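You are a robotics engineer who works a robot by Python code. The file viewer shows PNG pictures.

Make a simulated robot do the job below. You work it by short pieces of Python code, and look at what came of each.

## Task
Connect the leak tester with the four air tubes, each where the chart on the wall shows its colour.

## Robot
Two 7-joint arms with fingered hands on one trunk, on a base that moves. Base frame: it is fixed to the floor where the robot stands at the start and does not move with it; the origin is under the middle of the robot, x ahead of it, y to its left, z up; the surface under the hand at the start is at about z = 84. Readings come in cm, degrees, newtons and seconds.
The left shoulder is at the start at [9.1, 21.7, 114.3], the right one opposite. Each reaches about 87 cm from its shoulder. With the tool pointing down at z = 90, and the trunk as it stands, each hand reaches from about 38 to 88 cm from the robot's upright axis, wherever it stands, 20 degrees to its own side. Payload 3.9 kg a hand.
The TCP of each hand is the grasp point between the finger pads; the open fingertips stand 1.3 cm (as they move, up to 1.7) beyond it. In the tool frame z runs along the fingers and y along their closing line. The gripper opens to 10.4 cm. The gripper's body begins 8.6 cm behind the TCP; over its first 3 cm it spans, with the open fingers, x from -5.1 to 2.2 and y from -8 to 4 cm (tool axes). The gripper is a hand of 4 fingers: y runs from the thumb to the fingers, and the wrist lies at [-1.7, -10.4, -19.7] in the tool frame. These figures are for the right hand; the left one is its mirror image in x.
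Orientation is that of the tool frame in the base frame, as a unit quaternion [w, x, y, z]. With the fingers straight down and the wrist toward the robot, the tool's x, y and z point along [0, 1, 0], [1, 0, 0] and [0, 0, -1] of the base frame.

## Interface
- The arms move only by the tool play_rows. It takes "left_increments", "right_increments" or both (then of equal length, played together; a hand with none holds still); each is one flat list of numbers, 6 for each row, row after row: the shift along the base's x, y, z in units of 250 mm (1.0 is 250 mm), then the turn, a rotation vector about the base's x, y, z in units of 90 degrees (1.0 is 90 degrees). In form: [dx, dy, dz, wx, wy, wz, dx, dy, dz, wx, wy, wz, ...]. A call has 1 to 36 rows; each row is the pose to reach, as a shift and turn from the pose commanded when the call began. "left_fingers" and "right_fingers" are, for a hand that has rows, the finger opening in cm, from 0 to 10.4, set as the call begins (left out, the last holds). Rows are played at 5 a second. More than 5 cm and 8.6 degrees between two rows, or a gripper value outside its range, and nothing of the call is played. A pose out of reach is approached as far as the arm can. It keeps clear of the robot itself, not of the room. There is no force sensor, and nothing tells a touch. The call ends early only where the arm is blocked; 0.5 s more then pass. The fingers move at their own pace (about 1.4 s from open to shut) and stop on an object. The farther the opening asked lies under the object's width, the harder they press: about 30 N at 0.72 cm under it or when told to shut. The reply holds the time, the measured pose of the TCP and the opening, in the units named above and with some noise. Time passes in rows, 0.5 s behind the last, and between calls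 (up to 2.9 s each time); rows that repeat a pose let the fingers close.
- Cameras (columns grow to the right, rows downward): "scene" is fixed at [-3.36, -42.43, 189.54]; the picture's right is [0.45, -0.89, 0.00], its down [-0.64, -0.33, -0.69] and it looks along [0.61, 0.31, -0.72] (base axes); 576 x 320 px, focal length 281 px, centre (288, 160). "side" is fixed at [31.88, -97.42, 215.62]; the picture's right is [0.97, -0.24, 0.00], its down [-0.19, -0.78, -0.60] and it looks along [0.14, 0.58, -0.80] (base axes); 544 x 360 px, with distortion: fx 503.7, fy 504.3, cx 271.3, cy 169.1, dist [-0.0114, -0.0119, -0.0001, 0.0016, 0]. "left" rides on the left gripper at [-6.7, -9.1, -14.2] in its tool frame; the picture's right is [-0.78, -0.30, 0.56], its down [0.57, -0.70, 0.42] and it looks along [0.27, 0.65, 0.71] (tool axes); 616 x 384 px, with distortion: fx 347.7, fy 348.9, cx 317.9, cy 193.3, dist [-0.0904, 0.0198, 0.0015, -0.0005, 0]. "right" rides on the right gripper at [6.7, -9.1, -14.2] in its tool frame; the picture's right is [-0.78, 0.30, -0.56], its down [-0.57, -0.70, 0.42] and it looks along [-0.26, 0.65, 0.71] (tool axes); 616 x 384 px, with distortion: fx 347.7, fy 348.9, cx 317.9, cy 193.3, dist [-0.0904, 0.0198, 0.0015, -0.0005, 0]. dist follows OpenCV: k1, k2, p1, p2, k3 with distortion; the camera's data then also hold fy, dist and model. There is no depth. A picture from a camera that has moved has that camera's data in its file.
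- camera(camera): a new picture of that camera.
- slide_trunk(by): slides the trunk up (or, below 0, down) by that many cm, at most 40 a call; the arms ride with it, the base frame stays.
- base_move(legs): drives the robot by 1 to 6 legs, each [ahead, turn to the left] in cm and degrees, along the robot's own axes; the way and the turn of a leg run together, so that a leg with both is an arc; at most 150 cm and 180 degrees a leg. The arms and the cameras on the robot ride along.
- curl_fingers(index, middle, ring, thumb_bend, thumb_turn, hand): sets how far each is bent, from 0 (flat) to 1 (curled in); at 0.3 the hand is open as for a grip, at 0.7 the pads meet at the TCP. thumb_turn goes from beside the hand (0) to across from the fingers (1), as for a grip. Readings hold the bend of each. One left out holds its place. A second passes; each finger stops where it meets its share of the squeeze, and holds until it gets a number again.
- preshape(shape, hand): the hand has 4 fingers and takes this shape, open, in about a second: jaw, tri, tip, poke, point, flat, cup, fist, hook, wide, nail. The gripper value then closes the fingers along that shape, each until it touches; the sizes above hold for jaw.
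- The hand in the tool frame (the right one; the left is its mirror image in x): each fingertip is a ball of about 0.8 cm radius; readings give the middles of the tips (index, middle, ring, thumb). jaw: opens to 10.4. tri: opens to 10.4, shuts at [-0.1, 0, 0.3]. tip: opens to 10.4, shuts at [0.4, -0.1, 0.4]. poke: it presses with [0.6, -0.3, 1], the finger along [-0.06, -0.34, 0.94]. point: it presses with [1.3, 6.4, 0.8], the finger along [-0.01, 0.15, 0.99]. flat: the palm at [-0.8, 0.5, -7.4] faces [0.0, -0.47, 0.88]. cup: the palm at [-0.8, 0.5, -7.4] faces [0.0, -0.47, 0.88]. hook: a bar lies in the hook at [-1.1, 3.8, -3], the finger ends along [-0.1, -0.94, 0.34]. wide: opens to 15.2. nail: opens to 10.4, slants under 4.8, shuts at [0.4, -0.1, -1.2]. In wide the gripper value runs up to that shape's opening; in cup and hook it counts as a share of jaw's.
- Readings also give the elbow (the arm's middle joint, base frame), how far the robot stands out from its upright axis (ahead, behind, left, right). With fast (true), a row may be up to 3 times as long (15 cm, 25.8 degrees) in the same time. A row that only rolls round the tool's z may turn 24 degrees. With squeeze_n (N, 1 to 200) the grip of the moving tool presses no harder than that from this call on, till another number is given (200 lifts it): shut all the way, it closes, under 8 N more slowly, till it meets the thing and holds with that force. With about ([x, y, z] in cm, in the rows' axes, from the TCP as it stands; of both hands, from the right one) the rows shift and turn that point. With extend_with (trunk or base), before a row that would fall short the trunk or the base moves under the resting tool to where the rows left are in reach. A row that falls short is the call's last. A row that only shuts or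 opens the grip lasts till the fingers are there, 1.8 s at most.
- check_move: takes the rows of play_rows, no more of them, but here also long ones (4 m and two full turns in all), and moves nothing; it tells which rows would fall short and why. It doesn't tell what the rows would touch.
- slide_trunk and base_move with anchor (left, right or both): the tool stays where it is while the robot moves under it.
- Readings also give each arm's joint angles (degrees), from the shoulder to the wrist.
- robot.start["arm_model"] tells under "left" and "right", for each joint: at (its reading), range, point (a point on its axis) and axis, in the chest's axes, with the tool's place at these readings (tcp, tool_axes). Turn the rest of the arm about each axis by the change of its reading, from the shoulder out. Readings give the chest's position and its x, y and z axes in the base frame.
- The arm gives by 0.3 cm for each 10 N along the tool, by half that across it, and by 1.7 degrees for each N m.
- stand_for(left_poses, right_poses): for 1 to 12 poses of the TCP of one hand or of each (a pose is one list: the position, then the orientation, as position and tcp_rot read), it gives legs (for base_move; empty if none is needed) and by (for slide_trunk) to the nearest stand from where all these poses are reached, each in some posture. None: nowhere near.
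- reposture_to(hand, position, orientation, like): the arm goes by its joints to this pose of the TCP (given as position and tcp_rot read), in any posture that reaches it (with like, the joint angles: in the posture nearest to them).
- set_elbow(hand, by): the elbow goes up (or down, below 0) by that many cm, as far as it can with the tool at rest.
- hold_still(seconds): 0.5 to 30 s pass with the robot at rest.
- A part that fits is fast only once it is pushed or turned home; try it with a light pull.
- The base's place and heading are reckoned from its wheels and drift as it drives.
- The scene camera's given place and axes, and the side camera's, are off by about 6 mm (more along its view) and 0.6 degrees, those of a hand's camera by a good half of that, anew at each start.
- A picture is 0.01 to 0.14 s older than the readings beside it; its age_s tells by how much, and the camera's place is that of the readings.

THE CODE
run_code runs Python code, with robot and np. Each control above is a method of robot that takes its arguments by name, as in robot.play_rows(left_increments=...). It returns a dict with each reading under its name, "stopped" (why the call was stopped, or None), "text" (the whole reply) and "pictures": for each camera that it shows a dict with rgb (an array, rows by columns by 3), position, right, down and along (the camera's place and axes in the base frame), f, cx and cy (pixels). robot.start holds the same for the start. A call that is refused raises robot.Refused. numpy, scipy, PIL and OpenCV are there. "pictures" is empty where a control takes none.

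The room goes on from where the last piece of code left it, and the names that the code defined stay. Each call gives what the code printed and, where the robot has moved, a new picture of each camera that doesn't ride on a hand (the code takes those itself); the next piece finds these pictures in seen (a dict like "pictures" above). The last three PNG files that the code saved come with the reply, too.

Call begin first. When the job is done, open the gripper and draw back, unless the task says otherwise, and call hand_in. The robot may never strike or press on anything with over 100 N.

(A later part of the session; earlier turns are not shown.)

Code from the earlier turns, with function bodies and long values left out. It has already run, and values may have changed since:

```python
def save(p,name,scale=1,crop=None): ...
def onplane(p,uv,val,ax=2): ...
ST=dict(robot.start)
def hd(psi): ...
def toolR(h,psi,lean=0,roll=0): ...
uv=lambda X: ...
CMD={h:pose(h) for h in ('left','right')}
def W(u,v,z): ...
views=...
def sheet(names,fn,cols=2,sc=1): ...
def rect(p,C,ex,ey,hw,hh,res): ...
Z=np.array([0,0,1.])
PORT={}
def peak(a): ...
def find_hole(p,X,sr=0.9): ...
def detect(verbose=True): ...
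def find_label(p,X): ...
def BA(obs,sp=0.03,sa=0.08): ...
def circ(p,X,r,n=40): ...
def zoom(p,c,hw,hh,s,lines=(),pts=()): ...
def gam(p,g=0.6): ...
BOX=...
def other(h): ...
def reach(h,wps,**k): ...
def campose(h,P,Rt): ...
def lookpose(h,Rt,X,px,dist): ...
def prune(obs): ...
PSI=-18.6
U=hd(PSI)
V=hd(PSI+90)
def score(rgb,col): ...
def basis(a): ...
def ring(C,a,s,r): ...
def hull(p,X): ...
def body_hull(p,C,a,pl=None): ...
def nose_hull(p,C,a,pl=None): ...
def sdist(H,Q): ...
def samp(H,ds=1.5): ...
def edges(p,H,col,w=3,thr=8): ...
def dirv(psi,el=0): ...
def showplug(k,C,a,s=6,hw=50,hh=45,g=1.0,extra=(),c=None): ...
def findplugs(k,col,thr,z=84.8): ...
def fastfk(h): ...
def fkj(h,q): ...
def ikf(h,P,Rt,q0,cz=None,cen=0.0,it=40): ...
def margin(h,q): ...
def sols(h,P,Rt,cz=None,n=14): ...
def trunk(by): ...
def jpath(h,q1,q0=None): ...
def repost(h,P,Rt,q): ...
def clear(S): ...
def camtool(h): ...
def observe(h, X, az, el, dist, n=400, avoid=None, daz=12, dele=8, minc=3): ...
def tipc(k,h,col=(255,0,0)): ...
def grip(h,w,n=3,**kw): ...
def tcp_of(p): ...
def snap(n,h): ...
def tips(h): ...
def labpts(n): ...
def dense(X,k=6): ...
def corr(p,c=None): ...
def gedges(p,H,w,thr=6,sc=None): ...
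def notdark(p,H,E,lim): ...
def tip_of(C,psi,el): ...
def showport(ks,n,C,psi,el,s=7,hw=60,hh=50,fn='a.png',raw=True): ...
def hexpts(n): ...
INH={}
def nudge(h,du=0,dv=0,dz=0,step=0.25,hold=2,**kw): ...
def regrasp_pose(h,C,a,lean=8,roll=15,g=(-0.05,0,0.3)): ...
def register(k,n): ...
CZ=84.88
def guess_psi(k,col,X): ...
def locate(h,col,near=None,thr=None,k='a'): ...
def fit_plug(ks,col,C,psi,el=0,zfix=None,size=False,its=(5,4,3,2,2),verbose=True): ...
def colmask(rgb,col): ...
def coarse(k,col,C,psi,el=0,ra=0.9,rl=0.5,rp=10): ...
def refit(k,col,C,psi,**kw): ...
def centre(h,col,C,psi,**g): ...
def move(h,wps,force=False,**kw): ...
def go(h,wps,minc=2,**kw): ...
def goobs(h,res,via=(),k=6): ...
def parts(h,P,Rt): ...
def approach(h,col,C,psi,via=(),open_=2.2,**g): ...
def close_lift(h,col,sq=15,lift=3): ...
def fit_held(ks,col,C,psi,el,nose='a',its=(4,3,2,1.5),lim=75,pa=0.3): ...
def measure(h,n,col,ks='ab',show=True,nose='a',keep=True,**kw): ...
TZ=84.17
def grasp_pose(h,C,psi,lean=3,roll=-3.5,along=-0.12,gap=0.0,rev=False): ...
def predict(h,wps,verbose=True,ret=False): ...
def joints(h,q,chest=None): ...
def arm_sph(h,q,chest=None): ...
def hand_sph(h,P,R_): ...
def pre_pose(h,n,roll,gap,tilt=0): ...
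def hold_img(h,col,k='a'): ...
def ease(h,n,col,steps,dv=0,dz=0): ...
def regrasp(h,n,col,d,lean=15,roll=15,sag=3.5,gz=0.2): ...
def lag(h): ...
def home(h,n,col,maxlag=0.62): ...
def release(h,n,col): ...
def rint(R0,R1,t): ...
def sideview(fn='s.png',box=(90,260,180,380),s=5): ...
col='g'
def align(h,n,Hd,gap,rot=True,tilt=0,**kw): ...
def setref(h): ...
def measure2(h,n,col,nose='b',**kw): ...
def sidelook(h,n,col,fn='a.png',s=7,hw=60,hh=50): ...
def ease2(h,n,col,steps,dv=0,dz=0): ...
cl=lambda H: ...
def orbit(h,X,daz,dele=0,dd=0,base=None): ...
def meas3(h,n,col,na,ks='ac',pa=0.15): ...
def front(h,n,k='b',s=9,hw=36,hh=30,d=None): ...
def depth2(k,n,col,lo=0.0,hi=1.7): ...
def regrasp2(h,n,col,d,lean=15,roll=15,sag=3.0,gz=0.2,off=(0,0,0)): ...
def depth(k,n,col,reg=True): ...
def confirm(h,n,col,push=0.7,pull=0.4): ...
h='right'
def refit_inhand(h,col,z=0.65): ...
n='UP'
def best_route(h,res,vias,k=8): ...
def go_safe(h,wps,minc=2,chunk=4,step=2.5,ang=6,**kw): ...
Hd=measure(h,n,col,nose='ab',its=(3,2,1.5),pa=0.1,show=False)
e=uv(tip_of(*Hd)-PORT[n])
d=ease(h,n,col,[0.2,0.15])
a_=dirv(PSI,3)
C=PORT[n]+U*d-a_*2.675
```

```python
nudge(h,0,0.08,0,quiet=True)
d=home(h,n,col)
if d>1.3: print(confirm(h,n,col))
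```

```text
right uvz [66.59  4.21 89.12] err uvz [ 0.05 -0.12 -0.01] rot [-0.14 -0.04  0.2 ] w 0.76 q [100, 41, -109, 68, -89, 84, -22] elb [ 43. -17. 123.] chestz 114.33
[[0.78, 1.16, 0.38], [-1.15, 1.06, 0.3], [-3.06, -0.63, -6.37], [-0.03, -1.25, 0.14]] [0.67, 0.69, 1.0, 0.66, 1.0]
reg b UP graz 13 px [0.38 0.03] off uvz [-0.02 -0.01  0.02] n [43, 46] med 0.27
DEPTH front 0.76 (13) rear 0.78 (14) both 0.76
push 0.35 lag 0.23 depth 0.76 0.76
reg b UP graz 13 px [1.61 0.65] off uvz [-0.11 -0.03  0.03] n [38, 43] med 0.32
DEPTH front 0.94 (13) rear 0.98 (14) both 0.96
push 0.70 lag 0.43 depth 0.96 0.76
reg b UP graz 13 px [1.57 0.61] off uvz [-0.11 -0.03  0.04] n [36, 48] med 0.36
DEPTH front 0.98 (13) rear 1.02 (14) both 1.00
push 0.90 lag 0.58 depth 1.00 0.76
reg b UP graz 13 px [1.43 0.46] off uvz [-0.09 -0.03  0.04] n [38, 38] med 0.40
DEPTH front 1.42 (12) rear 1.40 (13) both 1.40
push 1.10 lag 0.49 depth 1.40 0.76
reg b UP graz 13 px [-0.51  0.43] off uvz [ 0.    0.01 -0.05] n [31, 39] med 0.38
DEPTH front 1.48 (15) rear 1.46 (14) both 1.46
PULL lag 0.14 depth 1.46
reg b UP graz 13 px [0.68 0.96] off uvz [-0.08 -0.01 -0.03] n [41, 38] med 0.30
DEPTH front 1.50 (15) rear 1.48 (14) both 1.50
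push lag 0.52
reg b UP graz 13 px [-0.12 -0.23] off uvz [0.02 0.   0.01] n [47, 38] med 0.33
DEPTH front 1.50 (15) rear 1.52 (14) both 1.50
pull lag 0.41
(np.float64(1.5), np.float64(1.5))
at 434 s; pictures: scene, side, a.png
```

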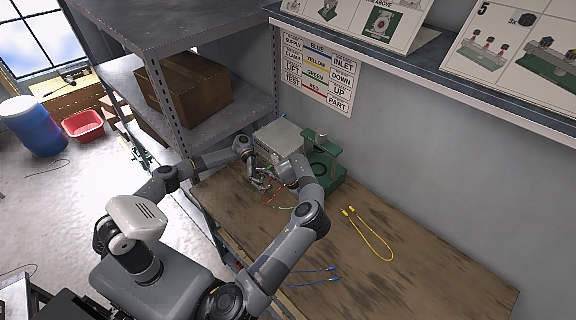

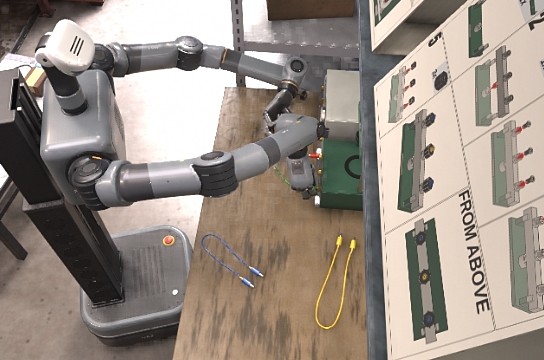

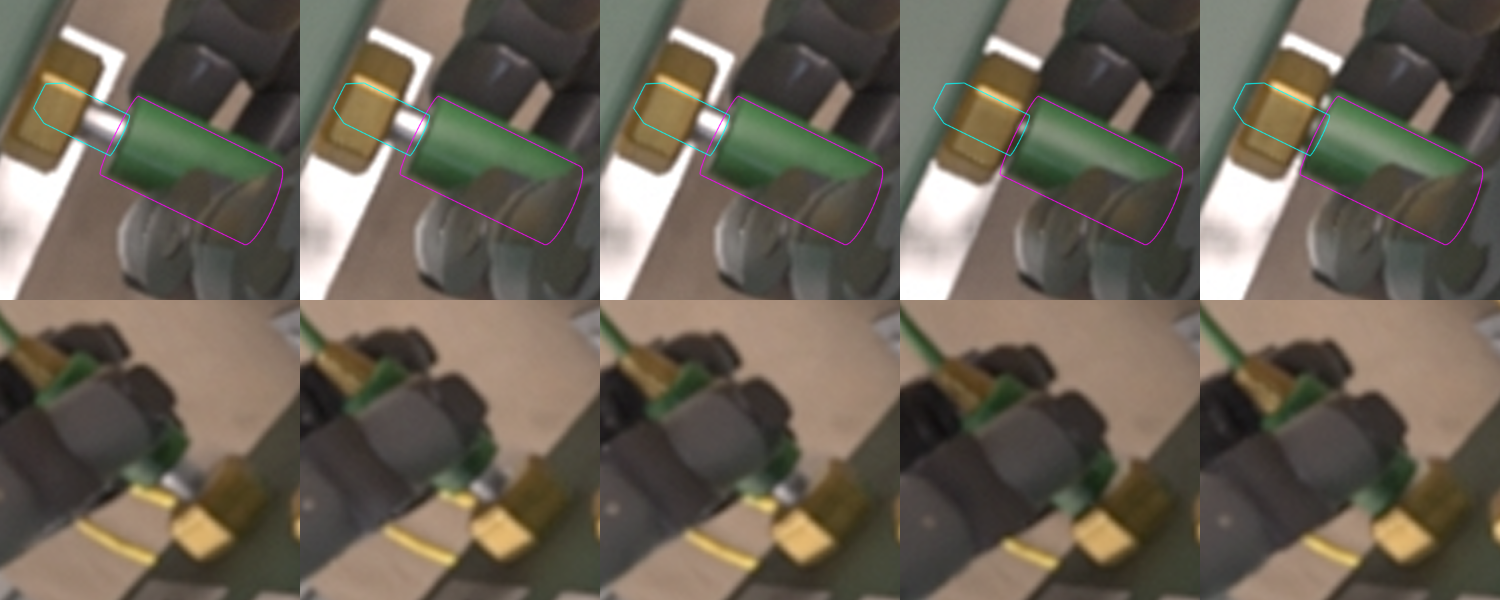

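```python
grip(h,2.4,3)
go(h,[(CMD[h][0]+W(-0.8,-0.5,3.5),CMD[h][1]),(CMD[h][0]+W(-3,-6,8),CMD[h][1])],minc=0.3,step=1.2)
save(front(h,n,d=1.45,hw=45,hh=30,s=8),'a.png');depth2('b',n,col,0,1.8)
def feas(hh,u,v,ps,cz=None):
    Pg,Rg=grasp_pose(hh,W(u,v,CZ),ps,lean=2,roll=-3,gap=-0.1);s=sols(hh,Pg,Rg,cz=cz,n=8)
    return s['F'][0] if 'F' in s else '-'
for (u,v) in ((44,-5),(44,3),(44,10),(42,18),(42,26),(52,-3)):
    print((u,v),'L',[feas('left',u,v,ps) for ps in (-110,-80,-50,-20,10,40,70)],'R',[feas('right',u,v,ps) for ps in (-110,-80,-50,-20,10,40,70)])
sideview(box=(90,350,170,380),s=4)
```

```text
right uvz [66.96  4.38 89.11] err uvz [-0.1   0.04 -0.02] rot [-0.14  0.08  0.1 ] w 2.39 q [99, 40, -108, 66, -89, 84, -23] elb [ 44. -17. 122.] chestz 114.29
[[0.92, 2.03, 0.43], [-1.06, 2.07, 0.4], [-2.98, -0.69, -5.38], [-0.03, -2.08, 0.33]] [0.61, 0.61, 0.95, 0.6, 1.0]
right clear (1.5, 'fix', [67.0, 4.0, 91.0]) other arm 6.8 ikerr 0.0 q [ 108.   59. -109.   85.  -88.   89.  -22.]
right uvz [63.99 -1.59 97.05] err uvz [-0.07  0.08 -0.08] rot [-0.14 -0.04  0.2 ] w 2.43 q [109, 57, -110, 84, -87, 88, -23] elb [ 41. -24. 128.] chestz 114.15
reg b UP graz 13 px [2.98 0.01] off uvz [-0.15 -0.06  0.14] n [38, 53] med 0.32
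DEPTH front 1.40 (23) rear 1.44 (25) both 1.42
(44, -5) L [38, 26, 16, 8, 1, '-', 5] R [28, 22, 21, 23, 25, 12, 1]
(44, 3) L [34, 40, 30, 23, 14, 10, 14] R [30, 22, 20, 23, 27, 25, 13]
(44, 10) L [27, 34, 35, 26, 19, 14, 16] R [30, 21, 18, 21, 27, 33, 25]
(42, 18) L [19, 23, 35, 29, 22, 18, 18] R [30, 18, 13, 17, 24, 32, 38]
(42, 26) L [20, 19, 29, 28, 23, 18, 17] R [24, 4, '-', 5, 17, 27, 37]
(52, -3) L [39, 28, 16, 1, '-', '-', '-'] R [22, 17, 17, 21, 26, 26, 17]
at 438 s; pictures: scene, side, a.png, s.png
```

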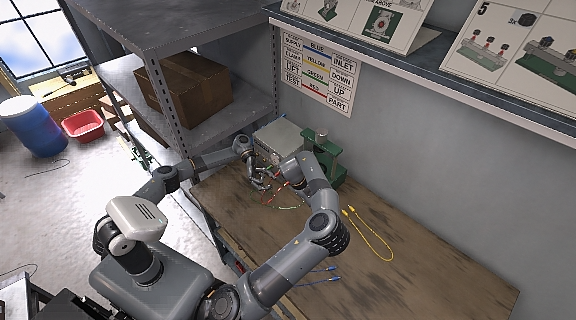

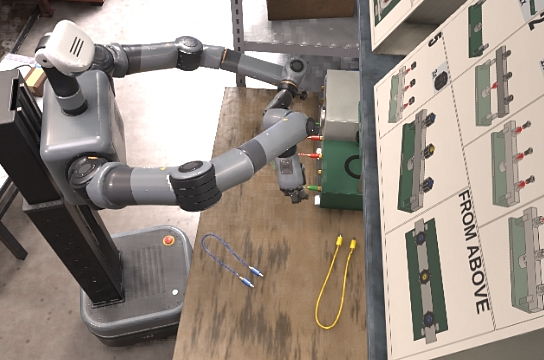

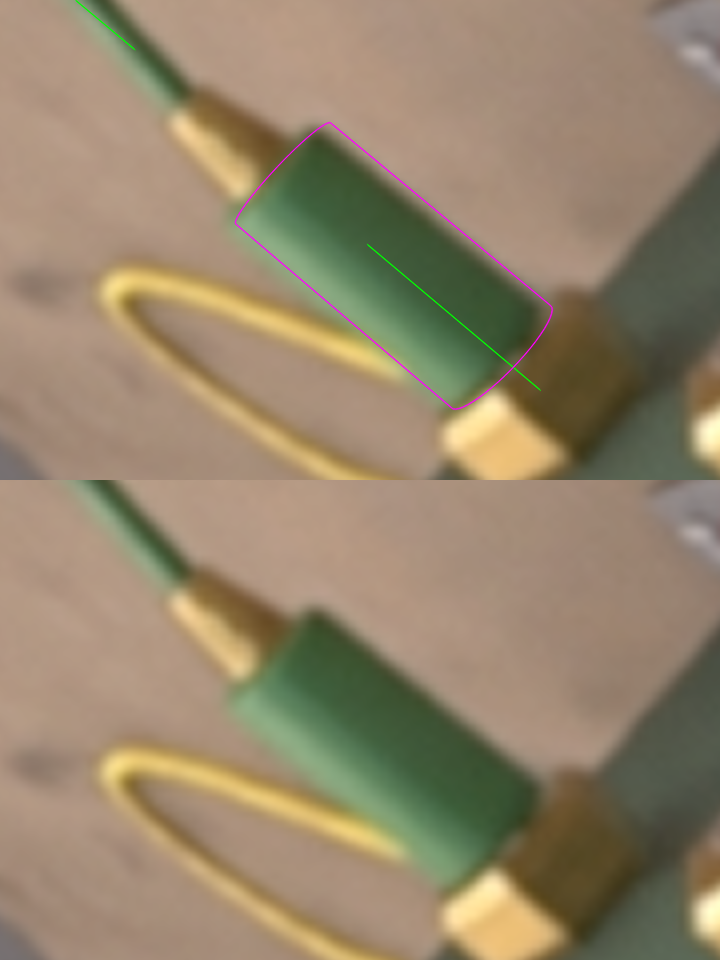

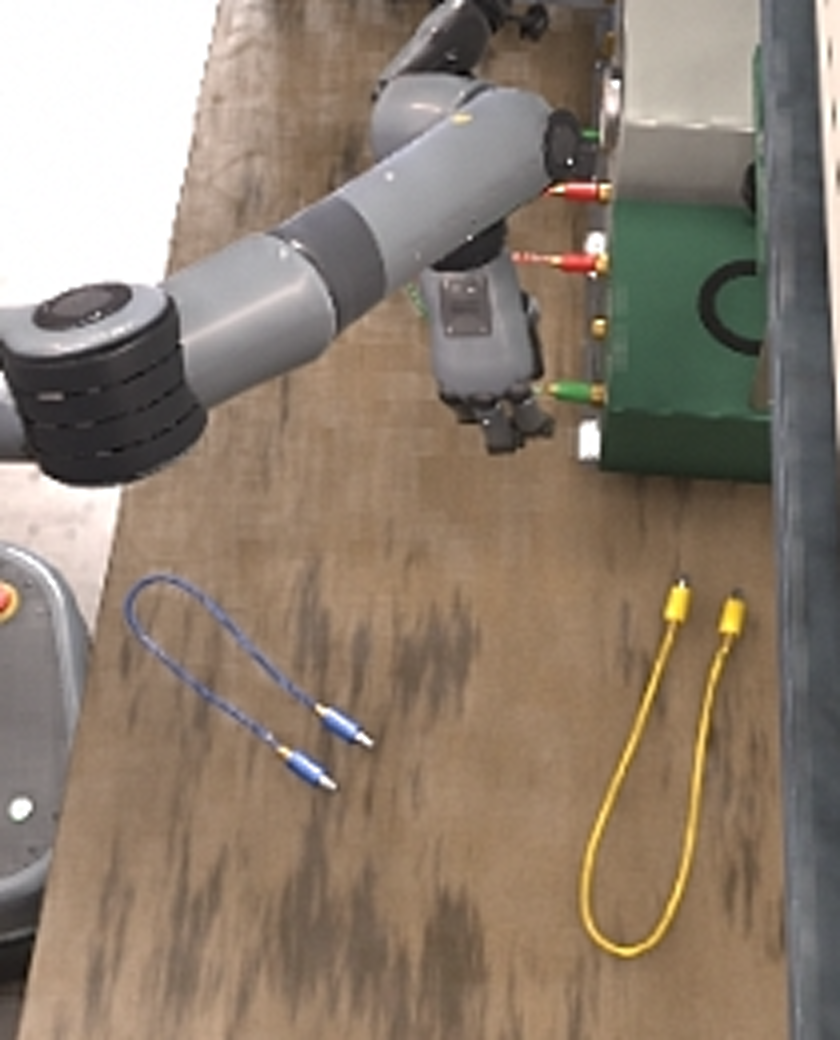

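```python
col='y';Y2=W(75.7,-10.8,CZ);Y1=W(79.6,-11.6,CZ);py=60.5
Pg,Rg=grasp_pose(h,Y2,py,lean=2,roll=-3,gap=-0.1);print(sols(h,Pg,Rg),clear(hand_sph(h,Pg,Rg)[4:]))
go(h,[(W(66,-14,99),rint(CMD[h][1],Rg,0.5)),(Pg+Z*6-hd(py)*4,Rg)],fingers=2.2,hold=2)
Y2,p2=locate(h,'y',near=Y2);Y1,p1=locate(h,'y',near=Y1)
save(np.hstack([showplug('a',Y2,hd(p2),6,50,50,0.9),showplug('a',Y1,hd(p1),6,50,50,0.9)]),'g.png');save(views['a']['rgb'],'a.png')
```

```text
{'N': (51, [50, 66, -62, 93, 38, -63, 81], 9.7), 'F': (48, [79, 70, -93, 77, -116, 49, -109], 9.7)} (5.7, 'fix', [67.0, -3.0, 99.0])
right clear (6.0, 'table', [75.0, -15.0, 92.0]) other arm 15.4 ikerr 0.0 q [ 101.   77. -117.   82. -102.   43. -113.]
right uvz [ 75.1  -14.7   91.39] err uvz [ 0.06 -0.08  0.05] rot [-0.19 -0.17  0.27] w 2.37 q [100, 75, -116, 81, -102, 43, -114] elb [ 39. -33. 125.] chestz 114.03
a y [242.45 213.37] 687 [ 79.61 -11.57  84.88]
a y [216.13 258.7 ] 901 [ 75.7  -10.78  84.88]
y uvz [ 75.71 -10.75  84.88] psi 60.1 el -0.0 n [65] med 0.24
a y [242.2  213.12] 669 [ 79.62 -11.55  84.88]
a y [216.07 258.67] 887 [ 75.7  -10.78  84.88]
y uvz [ 79.61 -11.5   84.88] psi 59.9 el -0.0 n [58] med 0.22
at 441 s; pictures: scene, side, g.png, a.png
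```

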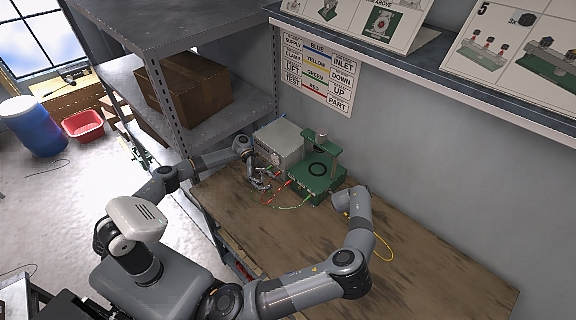

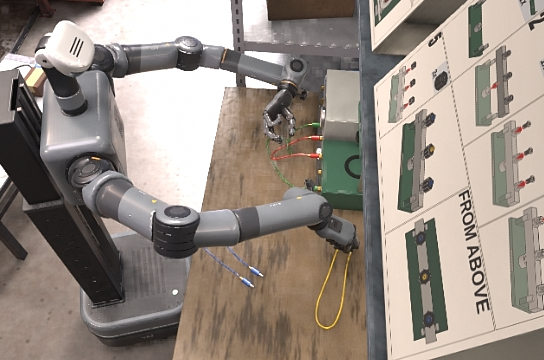

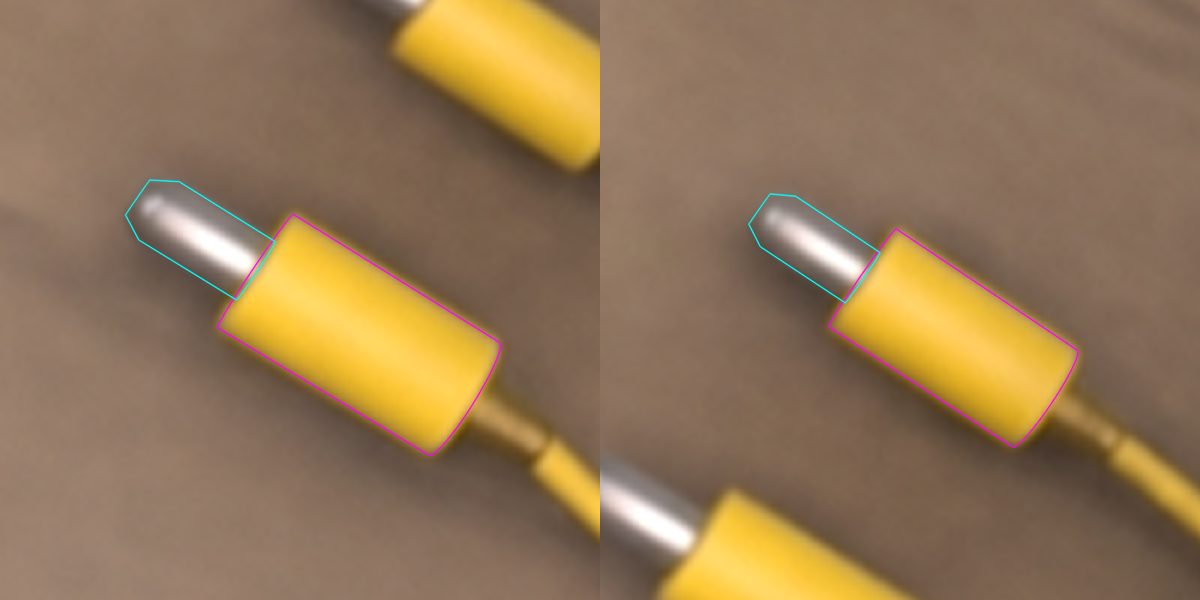

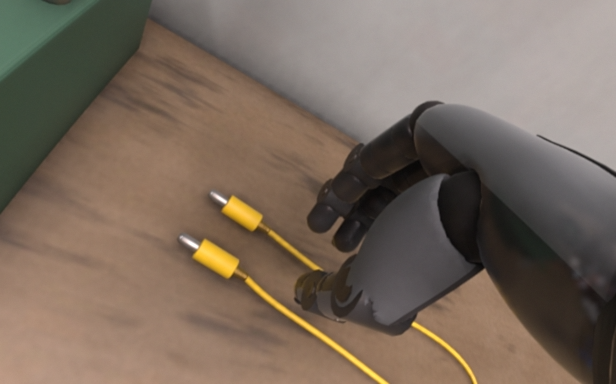

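```python
ps_=seen['side']
def plen(pts):
    X=np.array([onplane(ps_,(170+x/4,90+y/4),84.4) for x,y in pts]);print([uv(x)[:2].round().tolist() for x in X],np.linalg.norm(np.diff(X,axis=0),axis=1).sum())
plen([(672,640),(620,780),(588,870),(590,925),(625,952),(660,925),(690,830),(700,740),(724,650)])
plen([(318,708),(255,650),(200,590),(160,577),(130,600),(140,640),(210,695),(280,748)])
Y2,p2=approach(h,'y',Y2,p2,lean=2,roll=-3,gap=-0.1,along=-0.15,open_=2.0)
```

```text
[[75.0, -13.0], [71.0, -24.0], [69.0, -30.0], [69.0, -34.0], [72.0, -36.0], [74.0, -34.0], [76.0, -27.0], [77.0, -20.0], [78.0, -13.0]] 49.46000489645576
[[50.0, -20.0], [45.0, -16.0], [40.0, -12.0], [37.0, -11.0], [35.0, -13.0], [36.0, -16.0], [42.0, -20.0], [47.0, -23.0]] 35.88596394008937
right clear (3.2, 'table', [75.0, -13.0, 89.0]) other arm 20.8 ikerr 0.0 q [  97.   72. -117.   79. -105.   41. -108.]
right uvz [ 75.3  -13.41  87.61] err uvz [ 0.03 -0.05  0.07] rot [-0.1  -0.08 -0.02] w 1.78 q [97, 70, -117, 78, -105, 40, -108] elb [ 40. -31. 124.] chestz 114.04
y uvz [ 75.82 -10.87  84.88] psi 59.9 el -0.0 n [73] med 0.11
right uvz [ 75.89 -10.62  85.51] err uvz [0.04 0.04 0.17] rot [-0.01 -0.15  0.23] w 1.84 q [95, 64, -116, 74, -106, 40, -105] elb [ 41. -29. 122.] chestz 114.04
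in tool (array([-0.36, -0.05,  0.62]), array([1.  , 0.  , 0.04])) tips z [85.24 85.21 85.15] [[0.85, 1.76, 0.4], [-1.03, 1.68, 0.36], [-2.98, -0.69, -5.38], [-0.03, -1.97, 0.26]]
at 445 s; pictures: scene, side, g.png
```

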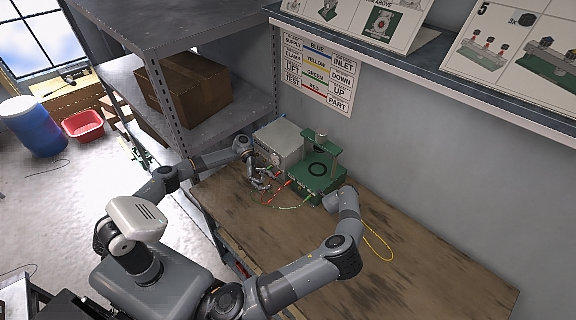

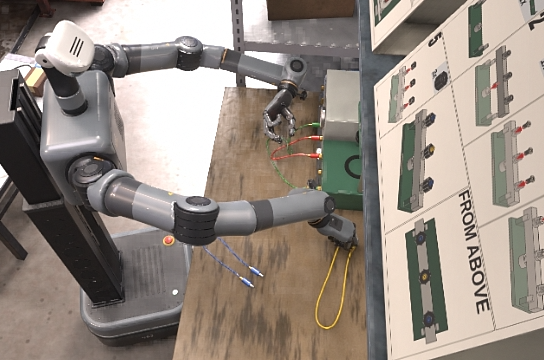

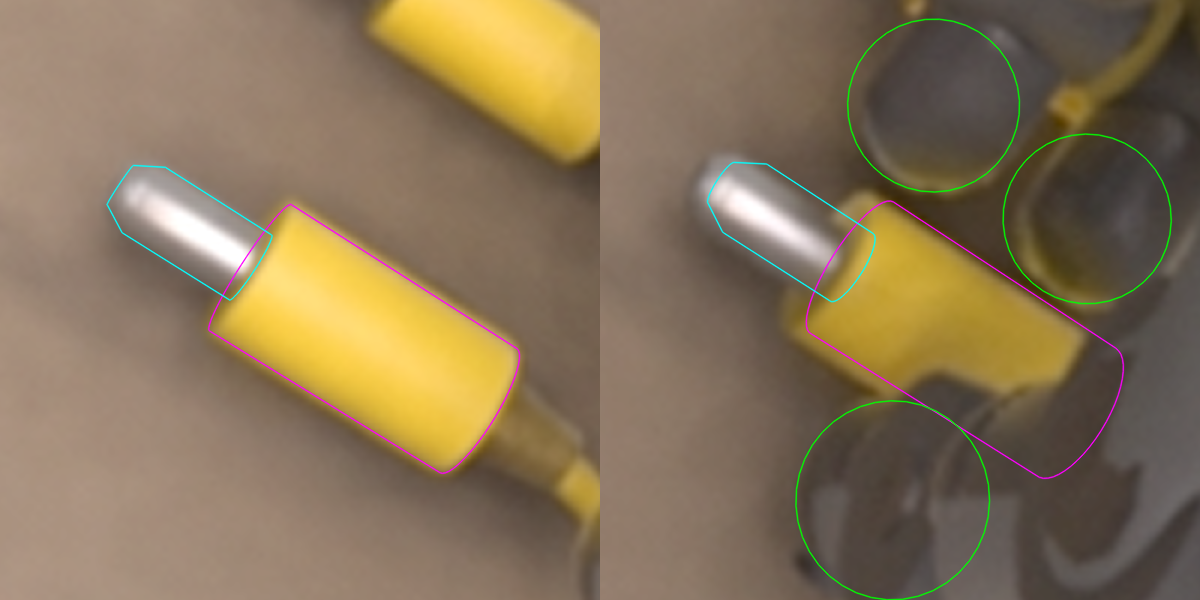

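```python
INH[h]=(np.array([-0.19,-0.05,0.62]),INH[h][1])
nudge(h,0,0,-0.1);close_lift(h,'y',sq=10,lift=1.8)
```

```text
right uvz [ 75.85 -10.68  85.47] err uvz [ 0.   -0.02  0.23] rot [-0.01 -0.15  0.23] w 2.2 q [95, 64, -116, 74, -106, 40, -105] elb [ 41. -29. 122.] chestz 114.03
right uvz [ 75.88 -10.62  85.5 ] err uvz [0.04 0.03 0.26] rot [-0.09 -0.24  0.23] w 0.74 q [95, 64, -116, 74, -106, 40, -105] elb [ 42. -29. 122.] chestz 114.03
[[0.72, 1.12, 0.43], [-1.12, 0.97, 0.41], [-3.04, -0.47, -6.4], [0.03, -1.41, 0.26]] [0.68, 0.68, 1.0, 0.66, 1.0]
right uvz [ 75.93 -10.82  85.65] err uvz [ 0.08 -0.16 -0.09] rot [-0.09 -0.24  0.23] w 0.73 q [95, 65, -116, 74, -106, 41, -105] elb [ 41. -29. 123.] chestz 114.03
[[0.72, 1.12, 0.43], [-1.05, 1.16, 0.41], [-3.04, -0.47, -6.4], [0.03, -1.41, 0.26]]
right uvz [ 75.94 -10.67  86.95] err uvz [ 0.09 -0.01 -0.09] rot [-0.09 -0.24  0.23] w 0.73 q [96, 66, -116, 75, -105, 42, -106] elb [ 41. -29. 123.] chestz 114.03
[[0.72, 1.12, 0.43], [-1.05, 1.16, 0.41], [-3.04, -0.47, -6.4], [0.03, -1.41, 0.26]]
at 451 s; pictures: scene, side, h.png
```

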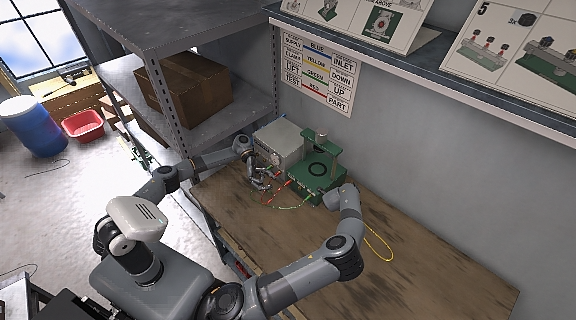

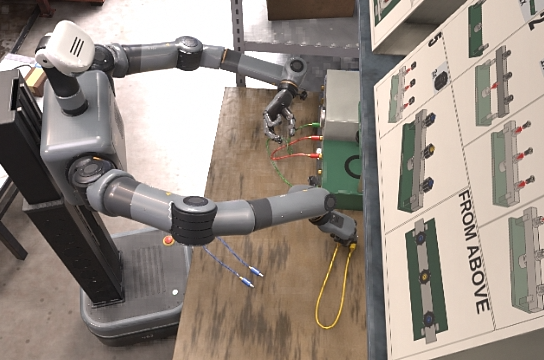

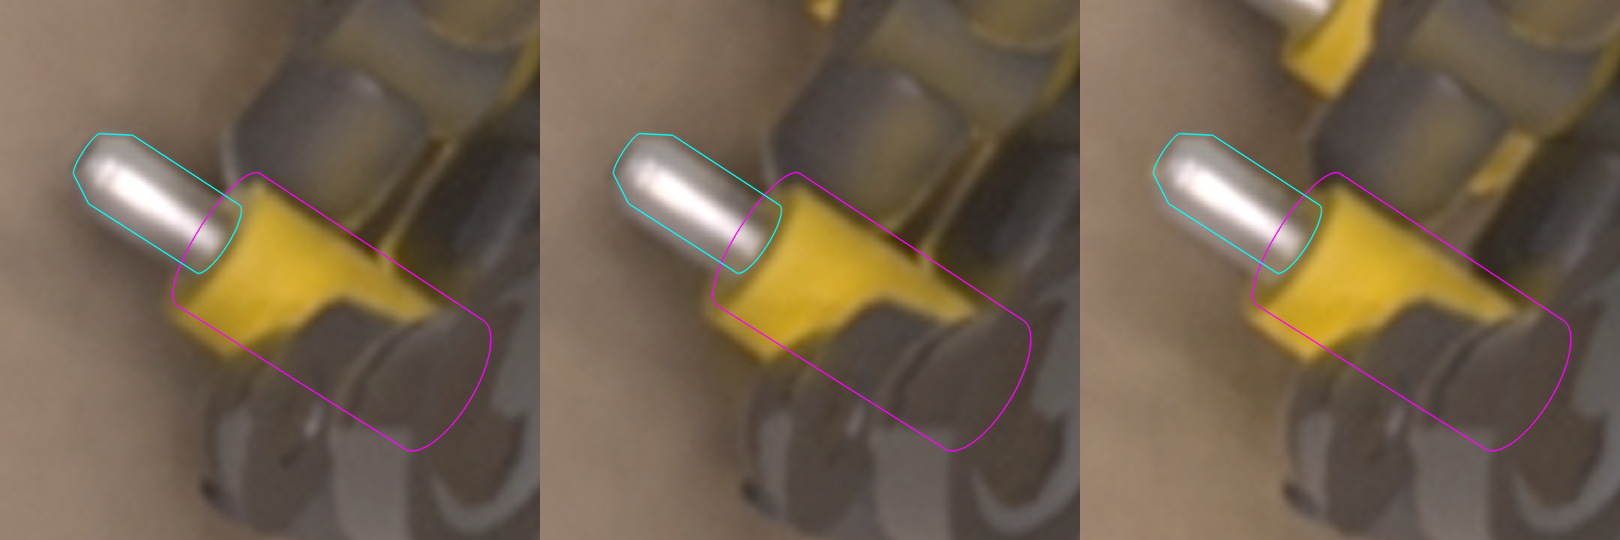

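```python
def carry_pose(h,u,v,ps,dz):
    Pq,Rq=grasp_pose(h,W(u,v,CZ),ps,lean=2,roll=-3,gap=-0.1);return Pq+Z*dz,Rq
wp=[carry_pose(h,66,-9,62,1.8),carry_pose(h,55,-5,62,1.8),carry_pose(h,47,1,55,1.8)]
go(h,wp,step=1.6,ang=4,hold=1)
save(hold_img(h,'y'),'h.png');save(views['a']['rgb'],'a.png');print(ST['right_fingertips']);sideview(box=(90,350,170,380),s=4)
predict(h,[carry_pose(h,44,9,45,0.2)])
```

```text
right clear (3.2, 'table', [73.0, -10.0, 89.0]) other arm 12.5 ikerr 0.0 q [ 106.   60. -111.  127. -120.   79.  -50.]
right uvz [47.11  1.27 87.22] err uvz [0.   0.18 0.08] rot [-0.2   0.05  0.28] w 0.73 q [107, 58, -111, 126, -120, 78, -50] elb [ 41. -24. 127.] chestz 114.01
[[0.72, 1.12, 0.43], [-1.13, 1.04, 0.35], [-3.04, -0.47, -6.4], [-0.08, -1.36, 0.32]]
right clear (3.2, 'table', [46.0, 4.0, 89.0]) other arm 9.0 ikerr 0.0 q [ 103.   38. -104.  112. -111.   89.  -38.]
at 456 s; pictures: scene, side, h.png, a.png, s.png
```

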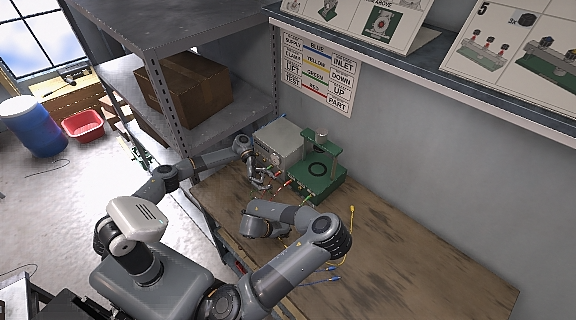

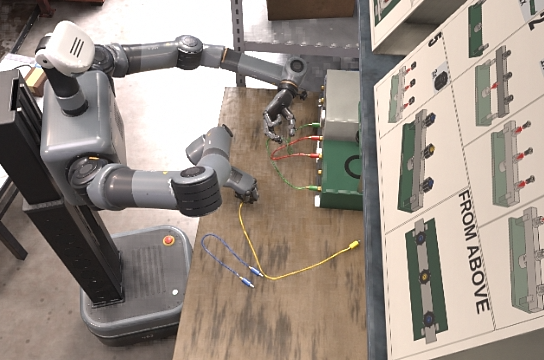

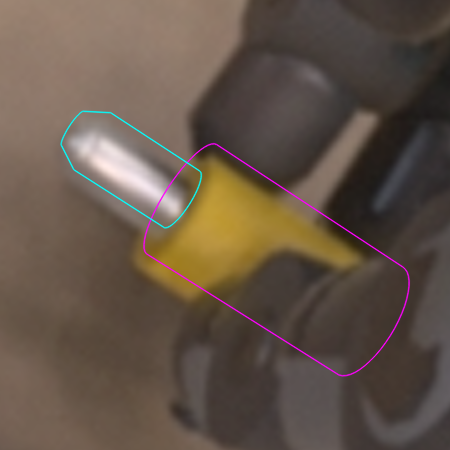

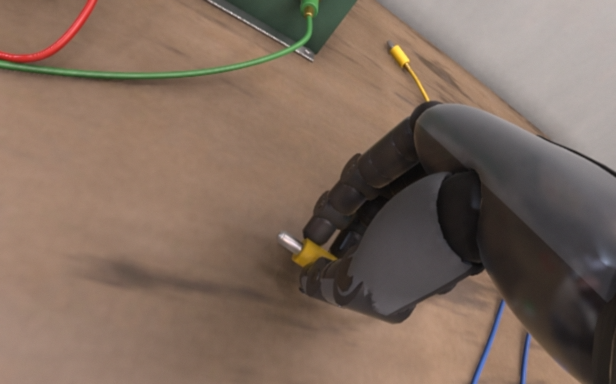

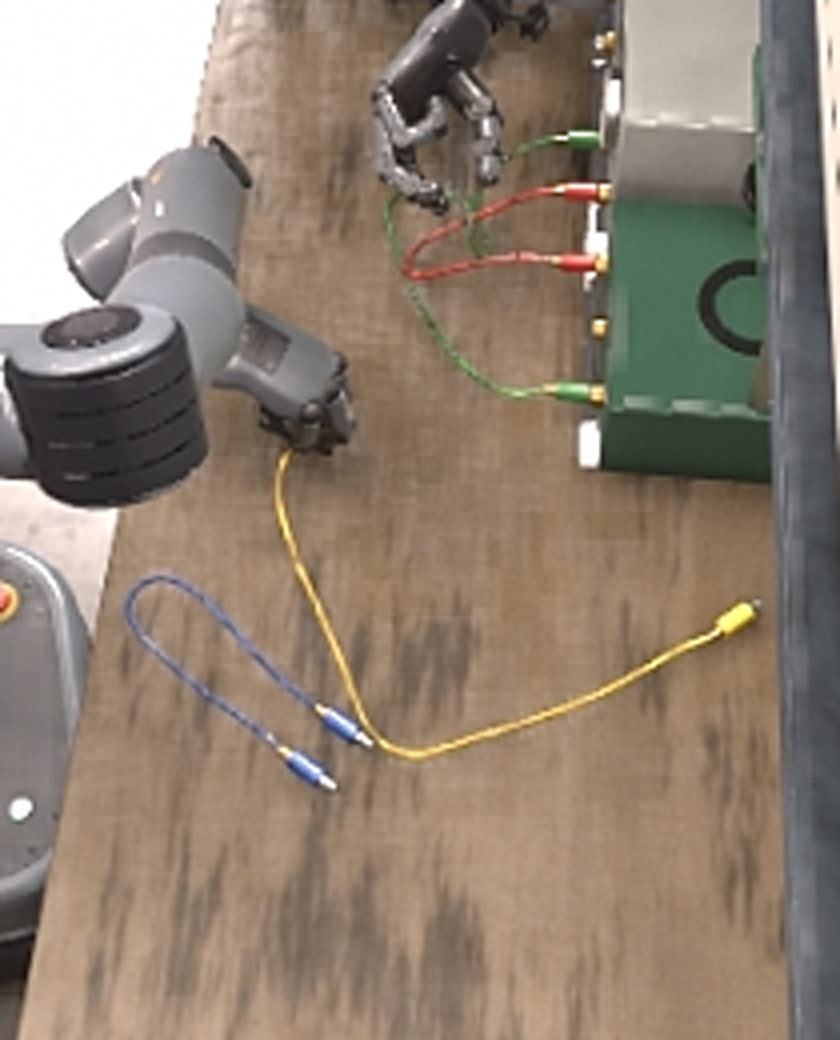

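```python
def set_down(h,u,v,ps,via=()):
    go(h,list(via)+[carry_pose(h,u,v,ps,1.5)],step=1.4,ang=4)
    move(h,[carry_pose(h,u,v,ps,0.2)],step=0.3,hold=1)
    grip(h,2.2,3)
    Pq,Rq=carry_pose(h,u,v,ps,3);move(h,[(Pq,Rq)],step=0.8,quiet=True)
    move(h,[(Pq+Z*2-hd(ps)*3.5,Rq)],step=1.5,hold=1)
set_down(h,44,12,5,via=[carry_pose(h,44,7,35,1.8)])
Y2,p2=locate(h,'y',near=W(44,12,CZ));save(showplug('a',Y2,hd(p2),6,50,50,0.9),'g.png');save(views['a']['rgb'],'a.png');sideview(box=(90,350,170,380),s=4)
```

```text
right clear (3.2, 'table', [46.0, 3.0, 89.0]) other arm 2.4 ikerr 0.0 q [ 99.  26. -99.  87. -91. 104. -17.]
right uvz [44.14 12.14 86.93] err uvz [-0.    0.17  0.09] rot [-0.1   0.04  0.22] w 0.73 q [101, 25, -101, 86, -89, 102, -18] elb [ 42.  -9. 121.] chestz 114.08
right uvz [44.15 11.98 85.61] err uvz [0.   0.   0.07] rot [ 0.02  0.08 -0.12] w 0.73 q [100, 24, -102, 86, -90, 101, -17] elb [ 42.  -9. 121.] chestz 114.08
right uvz [44.16 11.99 85.59] err uvz [0.02 0.02 0.05] rot [-0.04 -0.07 -0.12] w 2.16 q [100, 24, -102, 86, -90, 101, -17] elb [ 42.  -9. 121.] chestz 114.08
[[0.9, 1.96, 0.46], [-1.17, 1.9, 0.4], [-2.9, -0.65, -5.39], [-0.04, -1.97, 0.29]] [0.62, 0.61, 0.95, 0.62, 1.0]
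right uvz [41.03 10.46 90.32] err uvz [ 0.09 -0.11 -0.02] rot [-0.04 -0.07 -0.12] w 2.17 q [109, 28, -104, 95, -81, 100, -13] elb [ 41.  -9. 126.] chestz 114.12
a y [228.59 261.02] 808 [43.9  12.21 84.88]
y uvz [43.94 12.31 84.88] psi 11.3 el -0.0 n [68] med 0.06
at 465 s; pictures: scene, side, g.png, a.png, s.png
```

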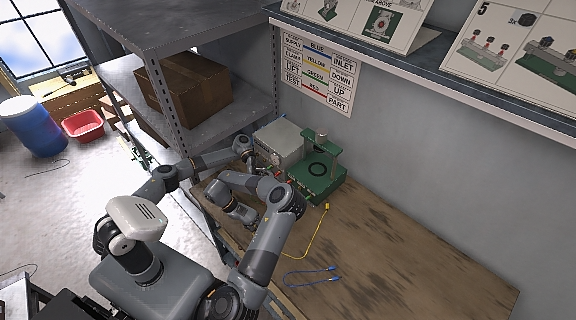

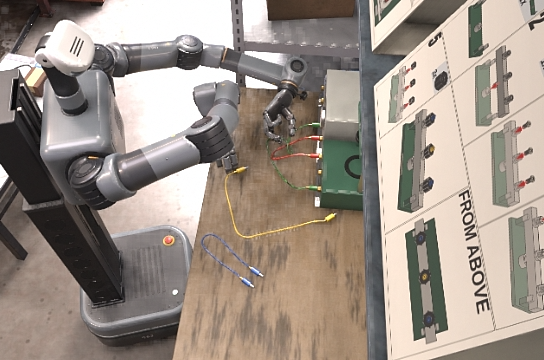

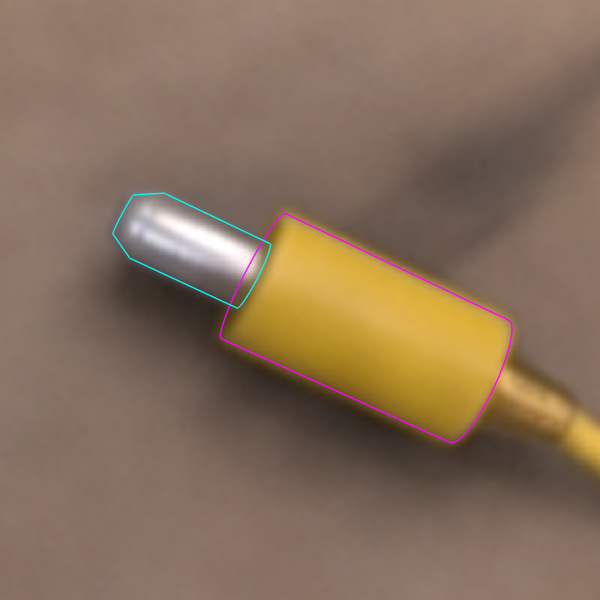

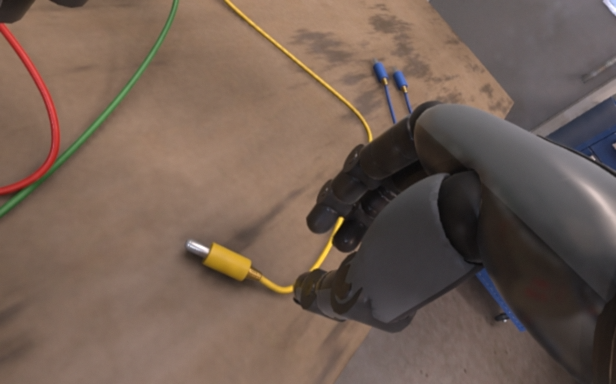

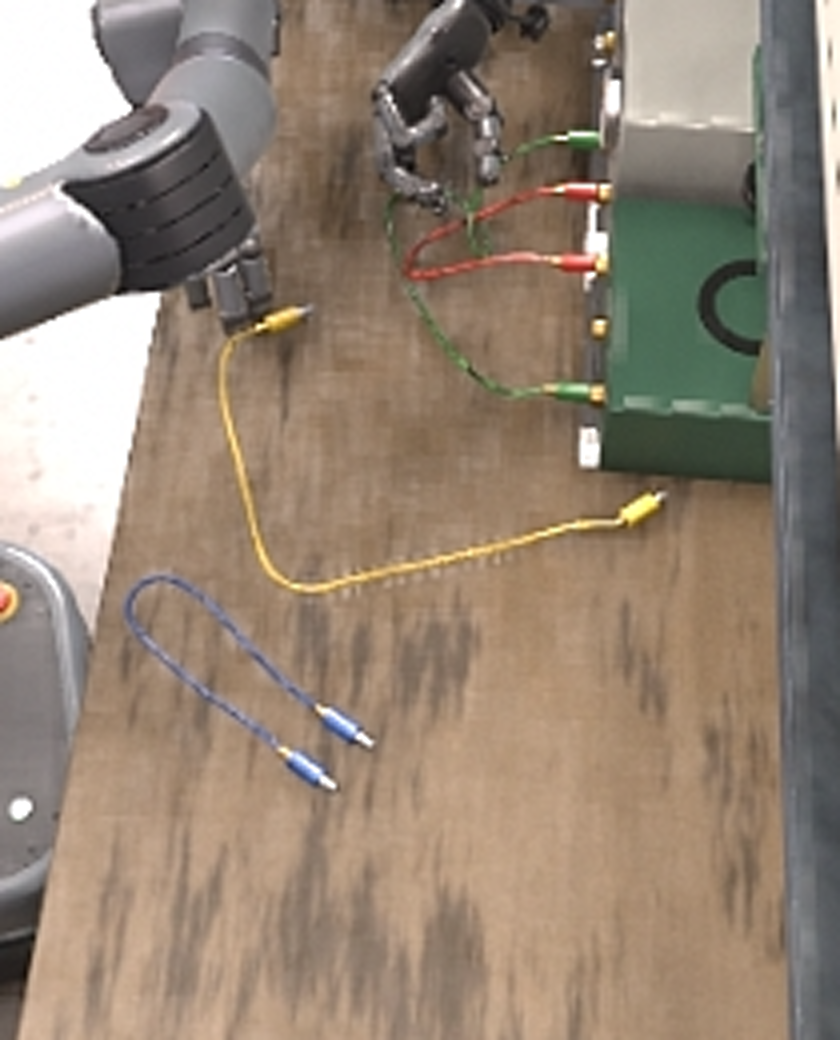

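```python
Y1=onplane(seen['side'],(170+642/4,90+508/4),CZ);print(uv(Y1))
Pq,Rq=carry_pose(h,68,-9,55,7)
go(h,[(W(46,2,94),toolR(h,30,2,-3)),(W(56,-6,94),toolR(h,50,2,-3)),(Pq,Rq)],hold=2)
Y1,p1=locate(h,'y',near=Y1);save(showplug('a',Y1,hd(p1),6,50,50,0.9),'g.png');save(views['a']['rgb'],'a.png')
p=corr(views['a']);save(rect(p,W(70,-5,TZ+0.2),U,-V,14,12,0.035),'b.png');print(BOX)
```

```text
[72.37 -2.03 84.88]
right clear (6.0, 'table', [42.0, 8.0, 92.0]) other arm 6.4 ikerr 0.0 q [ 108.   76. -117.   97. -111.   56.  -91.]
right uvz [68.23 -8.86 92.37] err uvz [0.12 0.05 0.03] rot [0.12 0.06 0.13] w 2.17 q [108, 74, -117, 96, -110, 56, -92] elb [ 38. -32. 127.] chestz 114.06
a y [191.82 206.27] 777 [73.04 -2.93 84.88]
y uvz [72.99 -2.97 84.88] psi 20.4 el -0.0 n [59] med 0.09
{'table': ((33, -70, 0), (95, 49.3, 84.2)), 'tester': ((69.65, 21.3, 84), (90, 44, 101)), 'gauge': ((68.7, 23.1, 93.3), (71, 29.6, 99.8)), 'fix': ((69.65, 0, 84), (90, 20.5, 93.0)), 'bridge': ((78.3, -0.5, 84), (85, 21, 118)), 'sup': ((69.65, 44, 84), (78, 50, 94)), 'rack': ((37, 49.5, 0), (95, 140, 200)), 'wall': ((91, -100, 0), (120, 100, 250)), 'shelf': ((68, -100, 150), (95, 50, 200))}
at 468 s; pictures: scene, side, g.png, a.png, b.png
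```

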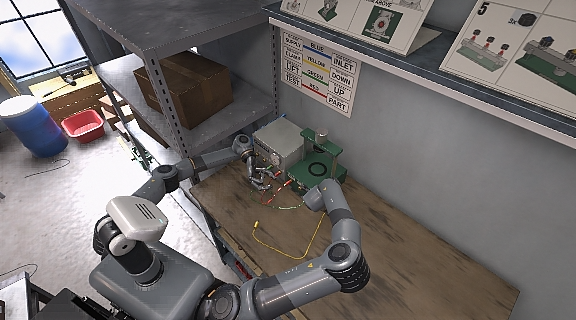

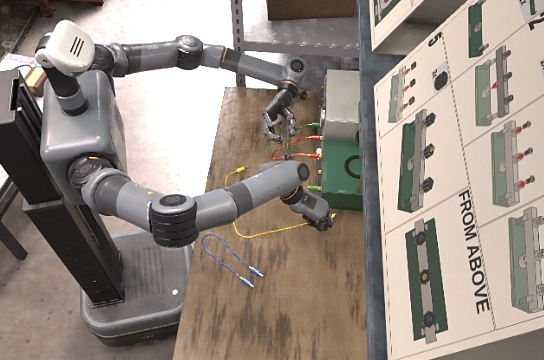

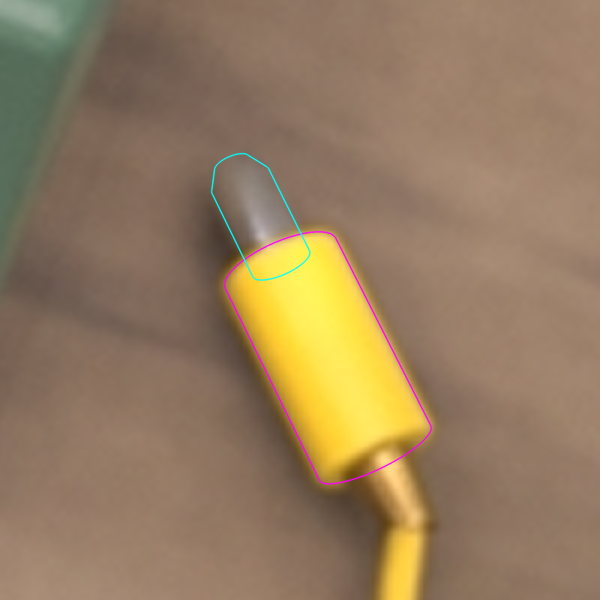

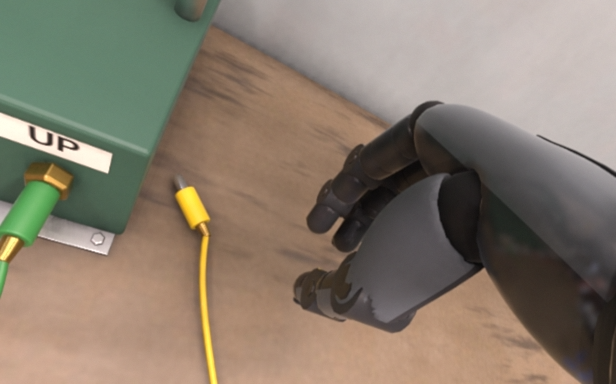

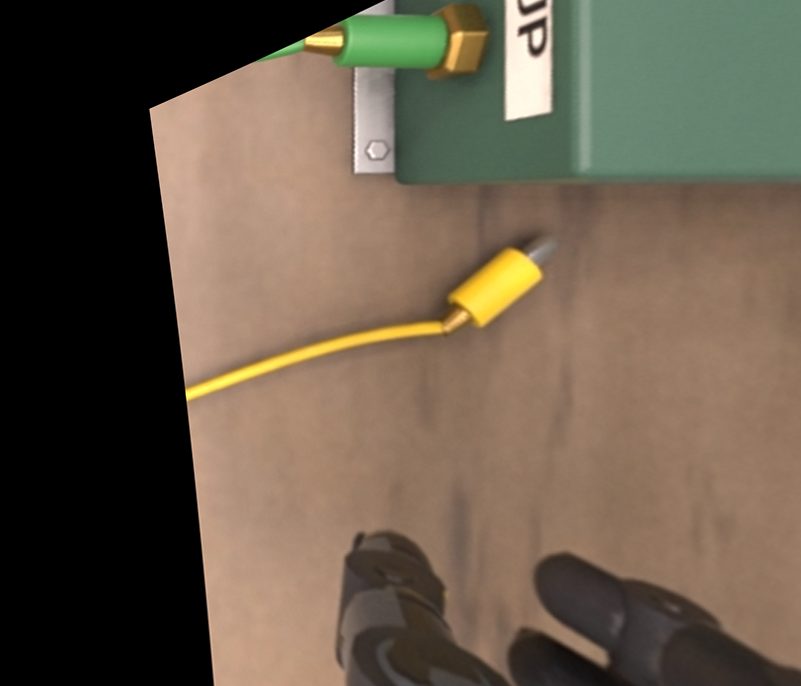

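```python
BOX['fix']=((69.65,0.5,84),(90,20.5,93.0))
def clear_nt(S):
    t=BOX.pop('table')
    try: return clear(S)
    finally: BOX['table']=t
for ps in (20,30,40,50):
    for ln,rl in ((2,-3),(8,-2),(12,0)):
        Pq,Rq=grasp_pose(h,Y1,ps,lean=ln,roll=rl,gap=0);S=hand_sph(h,Pq,Rq)
        print(ps,ln,rl,clear_nt(S),'UPplug %.1f'%min(np.linalg.norm(c-(PORT['UP']-U*1.5))-r-1.5 for c,r in S))
```

```text
20 2 -3 (-1.9, 'fix', [69.0, 1.0, 93.0]) UPplug 1.6
20 8 -2 (-1.3, 'fix', [69.0, 1.0, 93.0]) UPplug 1.9
20 12 0 (-0.9, 'fix', [68.0, 0.0, 94.0]) UPplug 2.4
30 2 -3 (-1.2, 'fix', [69.0, 1.0, 93.0]) UPplug 1.8
30 8 -2 (-0.6, 'fix', [68.0, 0.0, 93.0]) UPplug 2.3
30 12 0 (-0.2, 'fix', [68.0, -1.0, 94.0]) UPplug 2.9
40 2 -3 (-0.5, 'fix', [68.0, -0.0, 93.0]) UPplug 2.2
40 8 -2 (0.2, 'fix', [68.0, -1.0, 93.0]) UPplug 2.9
40 12 0 (0.6, 'fix', [68.0, -1.0, 94.0]) UPplug 3.6
50 2 -3 (0.3, 'fix', [68.0, -1.0, 93.0]) UPplug 2.9
50 8 -2 (1.0, 'fix', [67.0, -2.0, 93.0]) UPplug 3.7
50 12 0 (1.4, 'fix', [67.0, -2.0, 94.0]) UPplug 4.3
at 468 s; pictures: none, as the robot has not moved
```

```python
d_=views['a']['tcp'][0]-CMD[h][0];print(uv(d_))
Pq,Rq=grasp_pose(h,Y1,50,lean=8,roll=-2,gap=0.05,along=0.1)
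go(h,[(Pq+Z*2.5-hd(50)*1.0,Rq),(Pq+Z*1.9,Rq)],minc=0.8,fingers=3.4,step=1.5,hold=2)
snap('a',h);v1=showplug('a',Y1,hd(p1),6,55,55,0.9,tipc('a',h,(0,255,0)))
move(h,[(Pq,Rq)],step=0.4,hold=1)
snap('a',h);v2=showplug('a',Y1,hd(p1),6,55,55,0.9,tipc('a',h,(0,255,0)));save(np.hstack([v1,v2]),'g.png');save(views['a']['rgb'],'a.png')
```

```text
[ 0.17 -0.02  0.19]
right clear (1.5, 'fix', [70.0, -2.0, 90.0]) other arm 11.9 ikerr 0.0 q [  99.   61. -114.   81. -109.   51.  -84.]
right uvz [73.08 -3.19 87.46] err uvz [ 0.05 -0.09 -0.09] rot [-0.19 -0.08 -0.  ] w 3.24 q [98, 59, -113, 79, -109, 51, -84] elb [ 42. -26. 123.] chestz 114.06
right uvz [73.12 -3.25 85.55] err uvz [ 0.08 -0.15 -0.1 ] rot [-0.19 -0.08 -0.  ] w 3.24 q [97, 58, -113, 78, -111, 50, -83] elb [ 42. -25. 123.] chestz 114.06
at 471 s; pictures: scene, side, g.png, a.png
```

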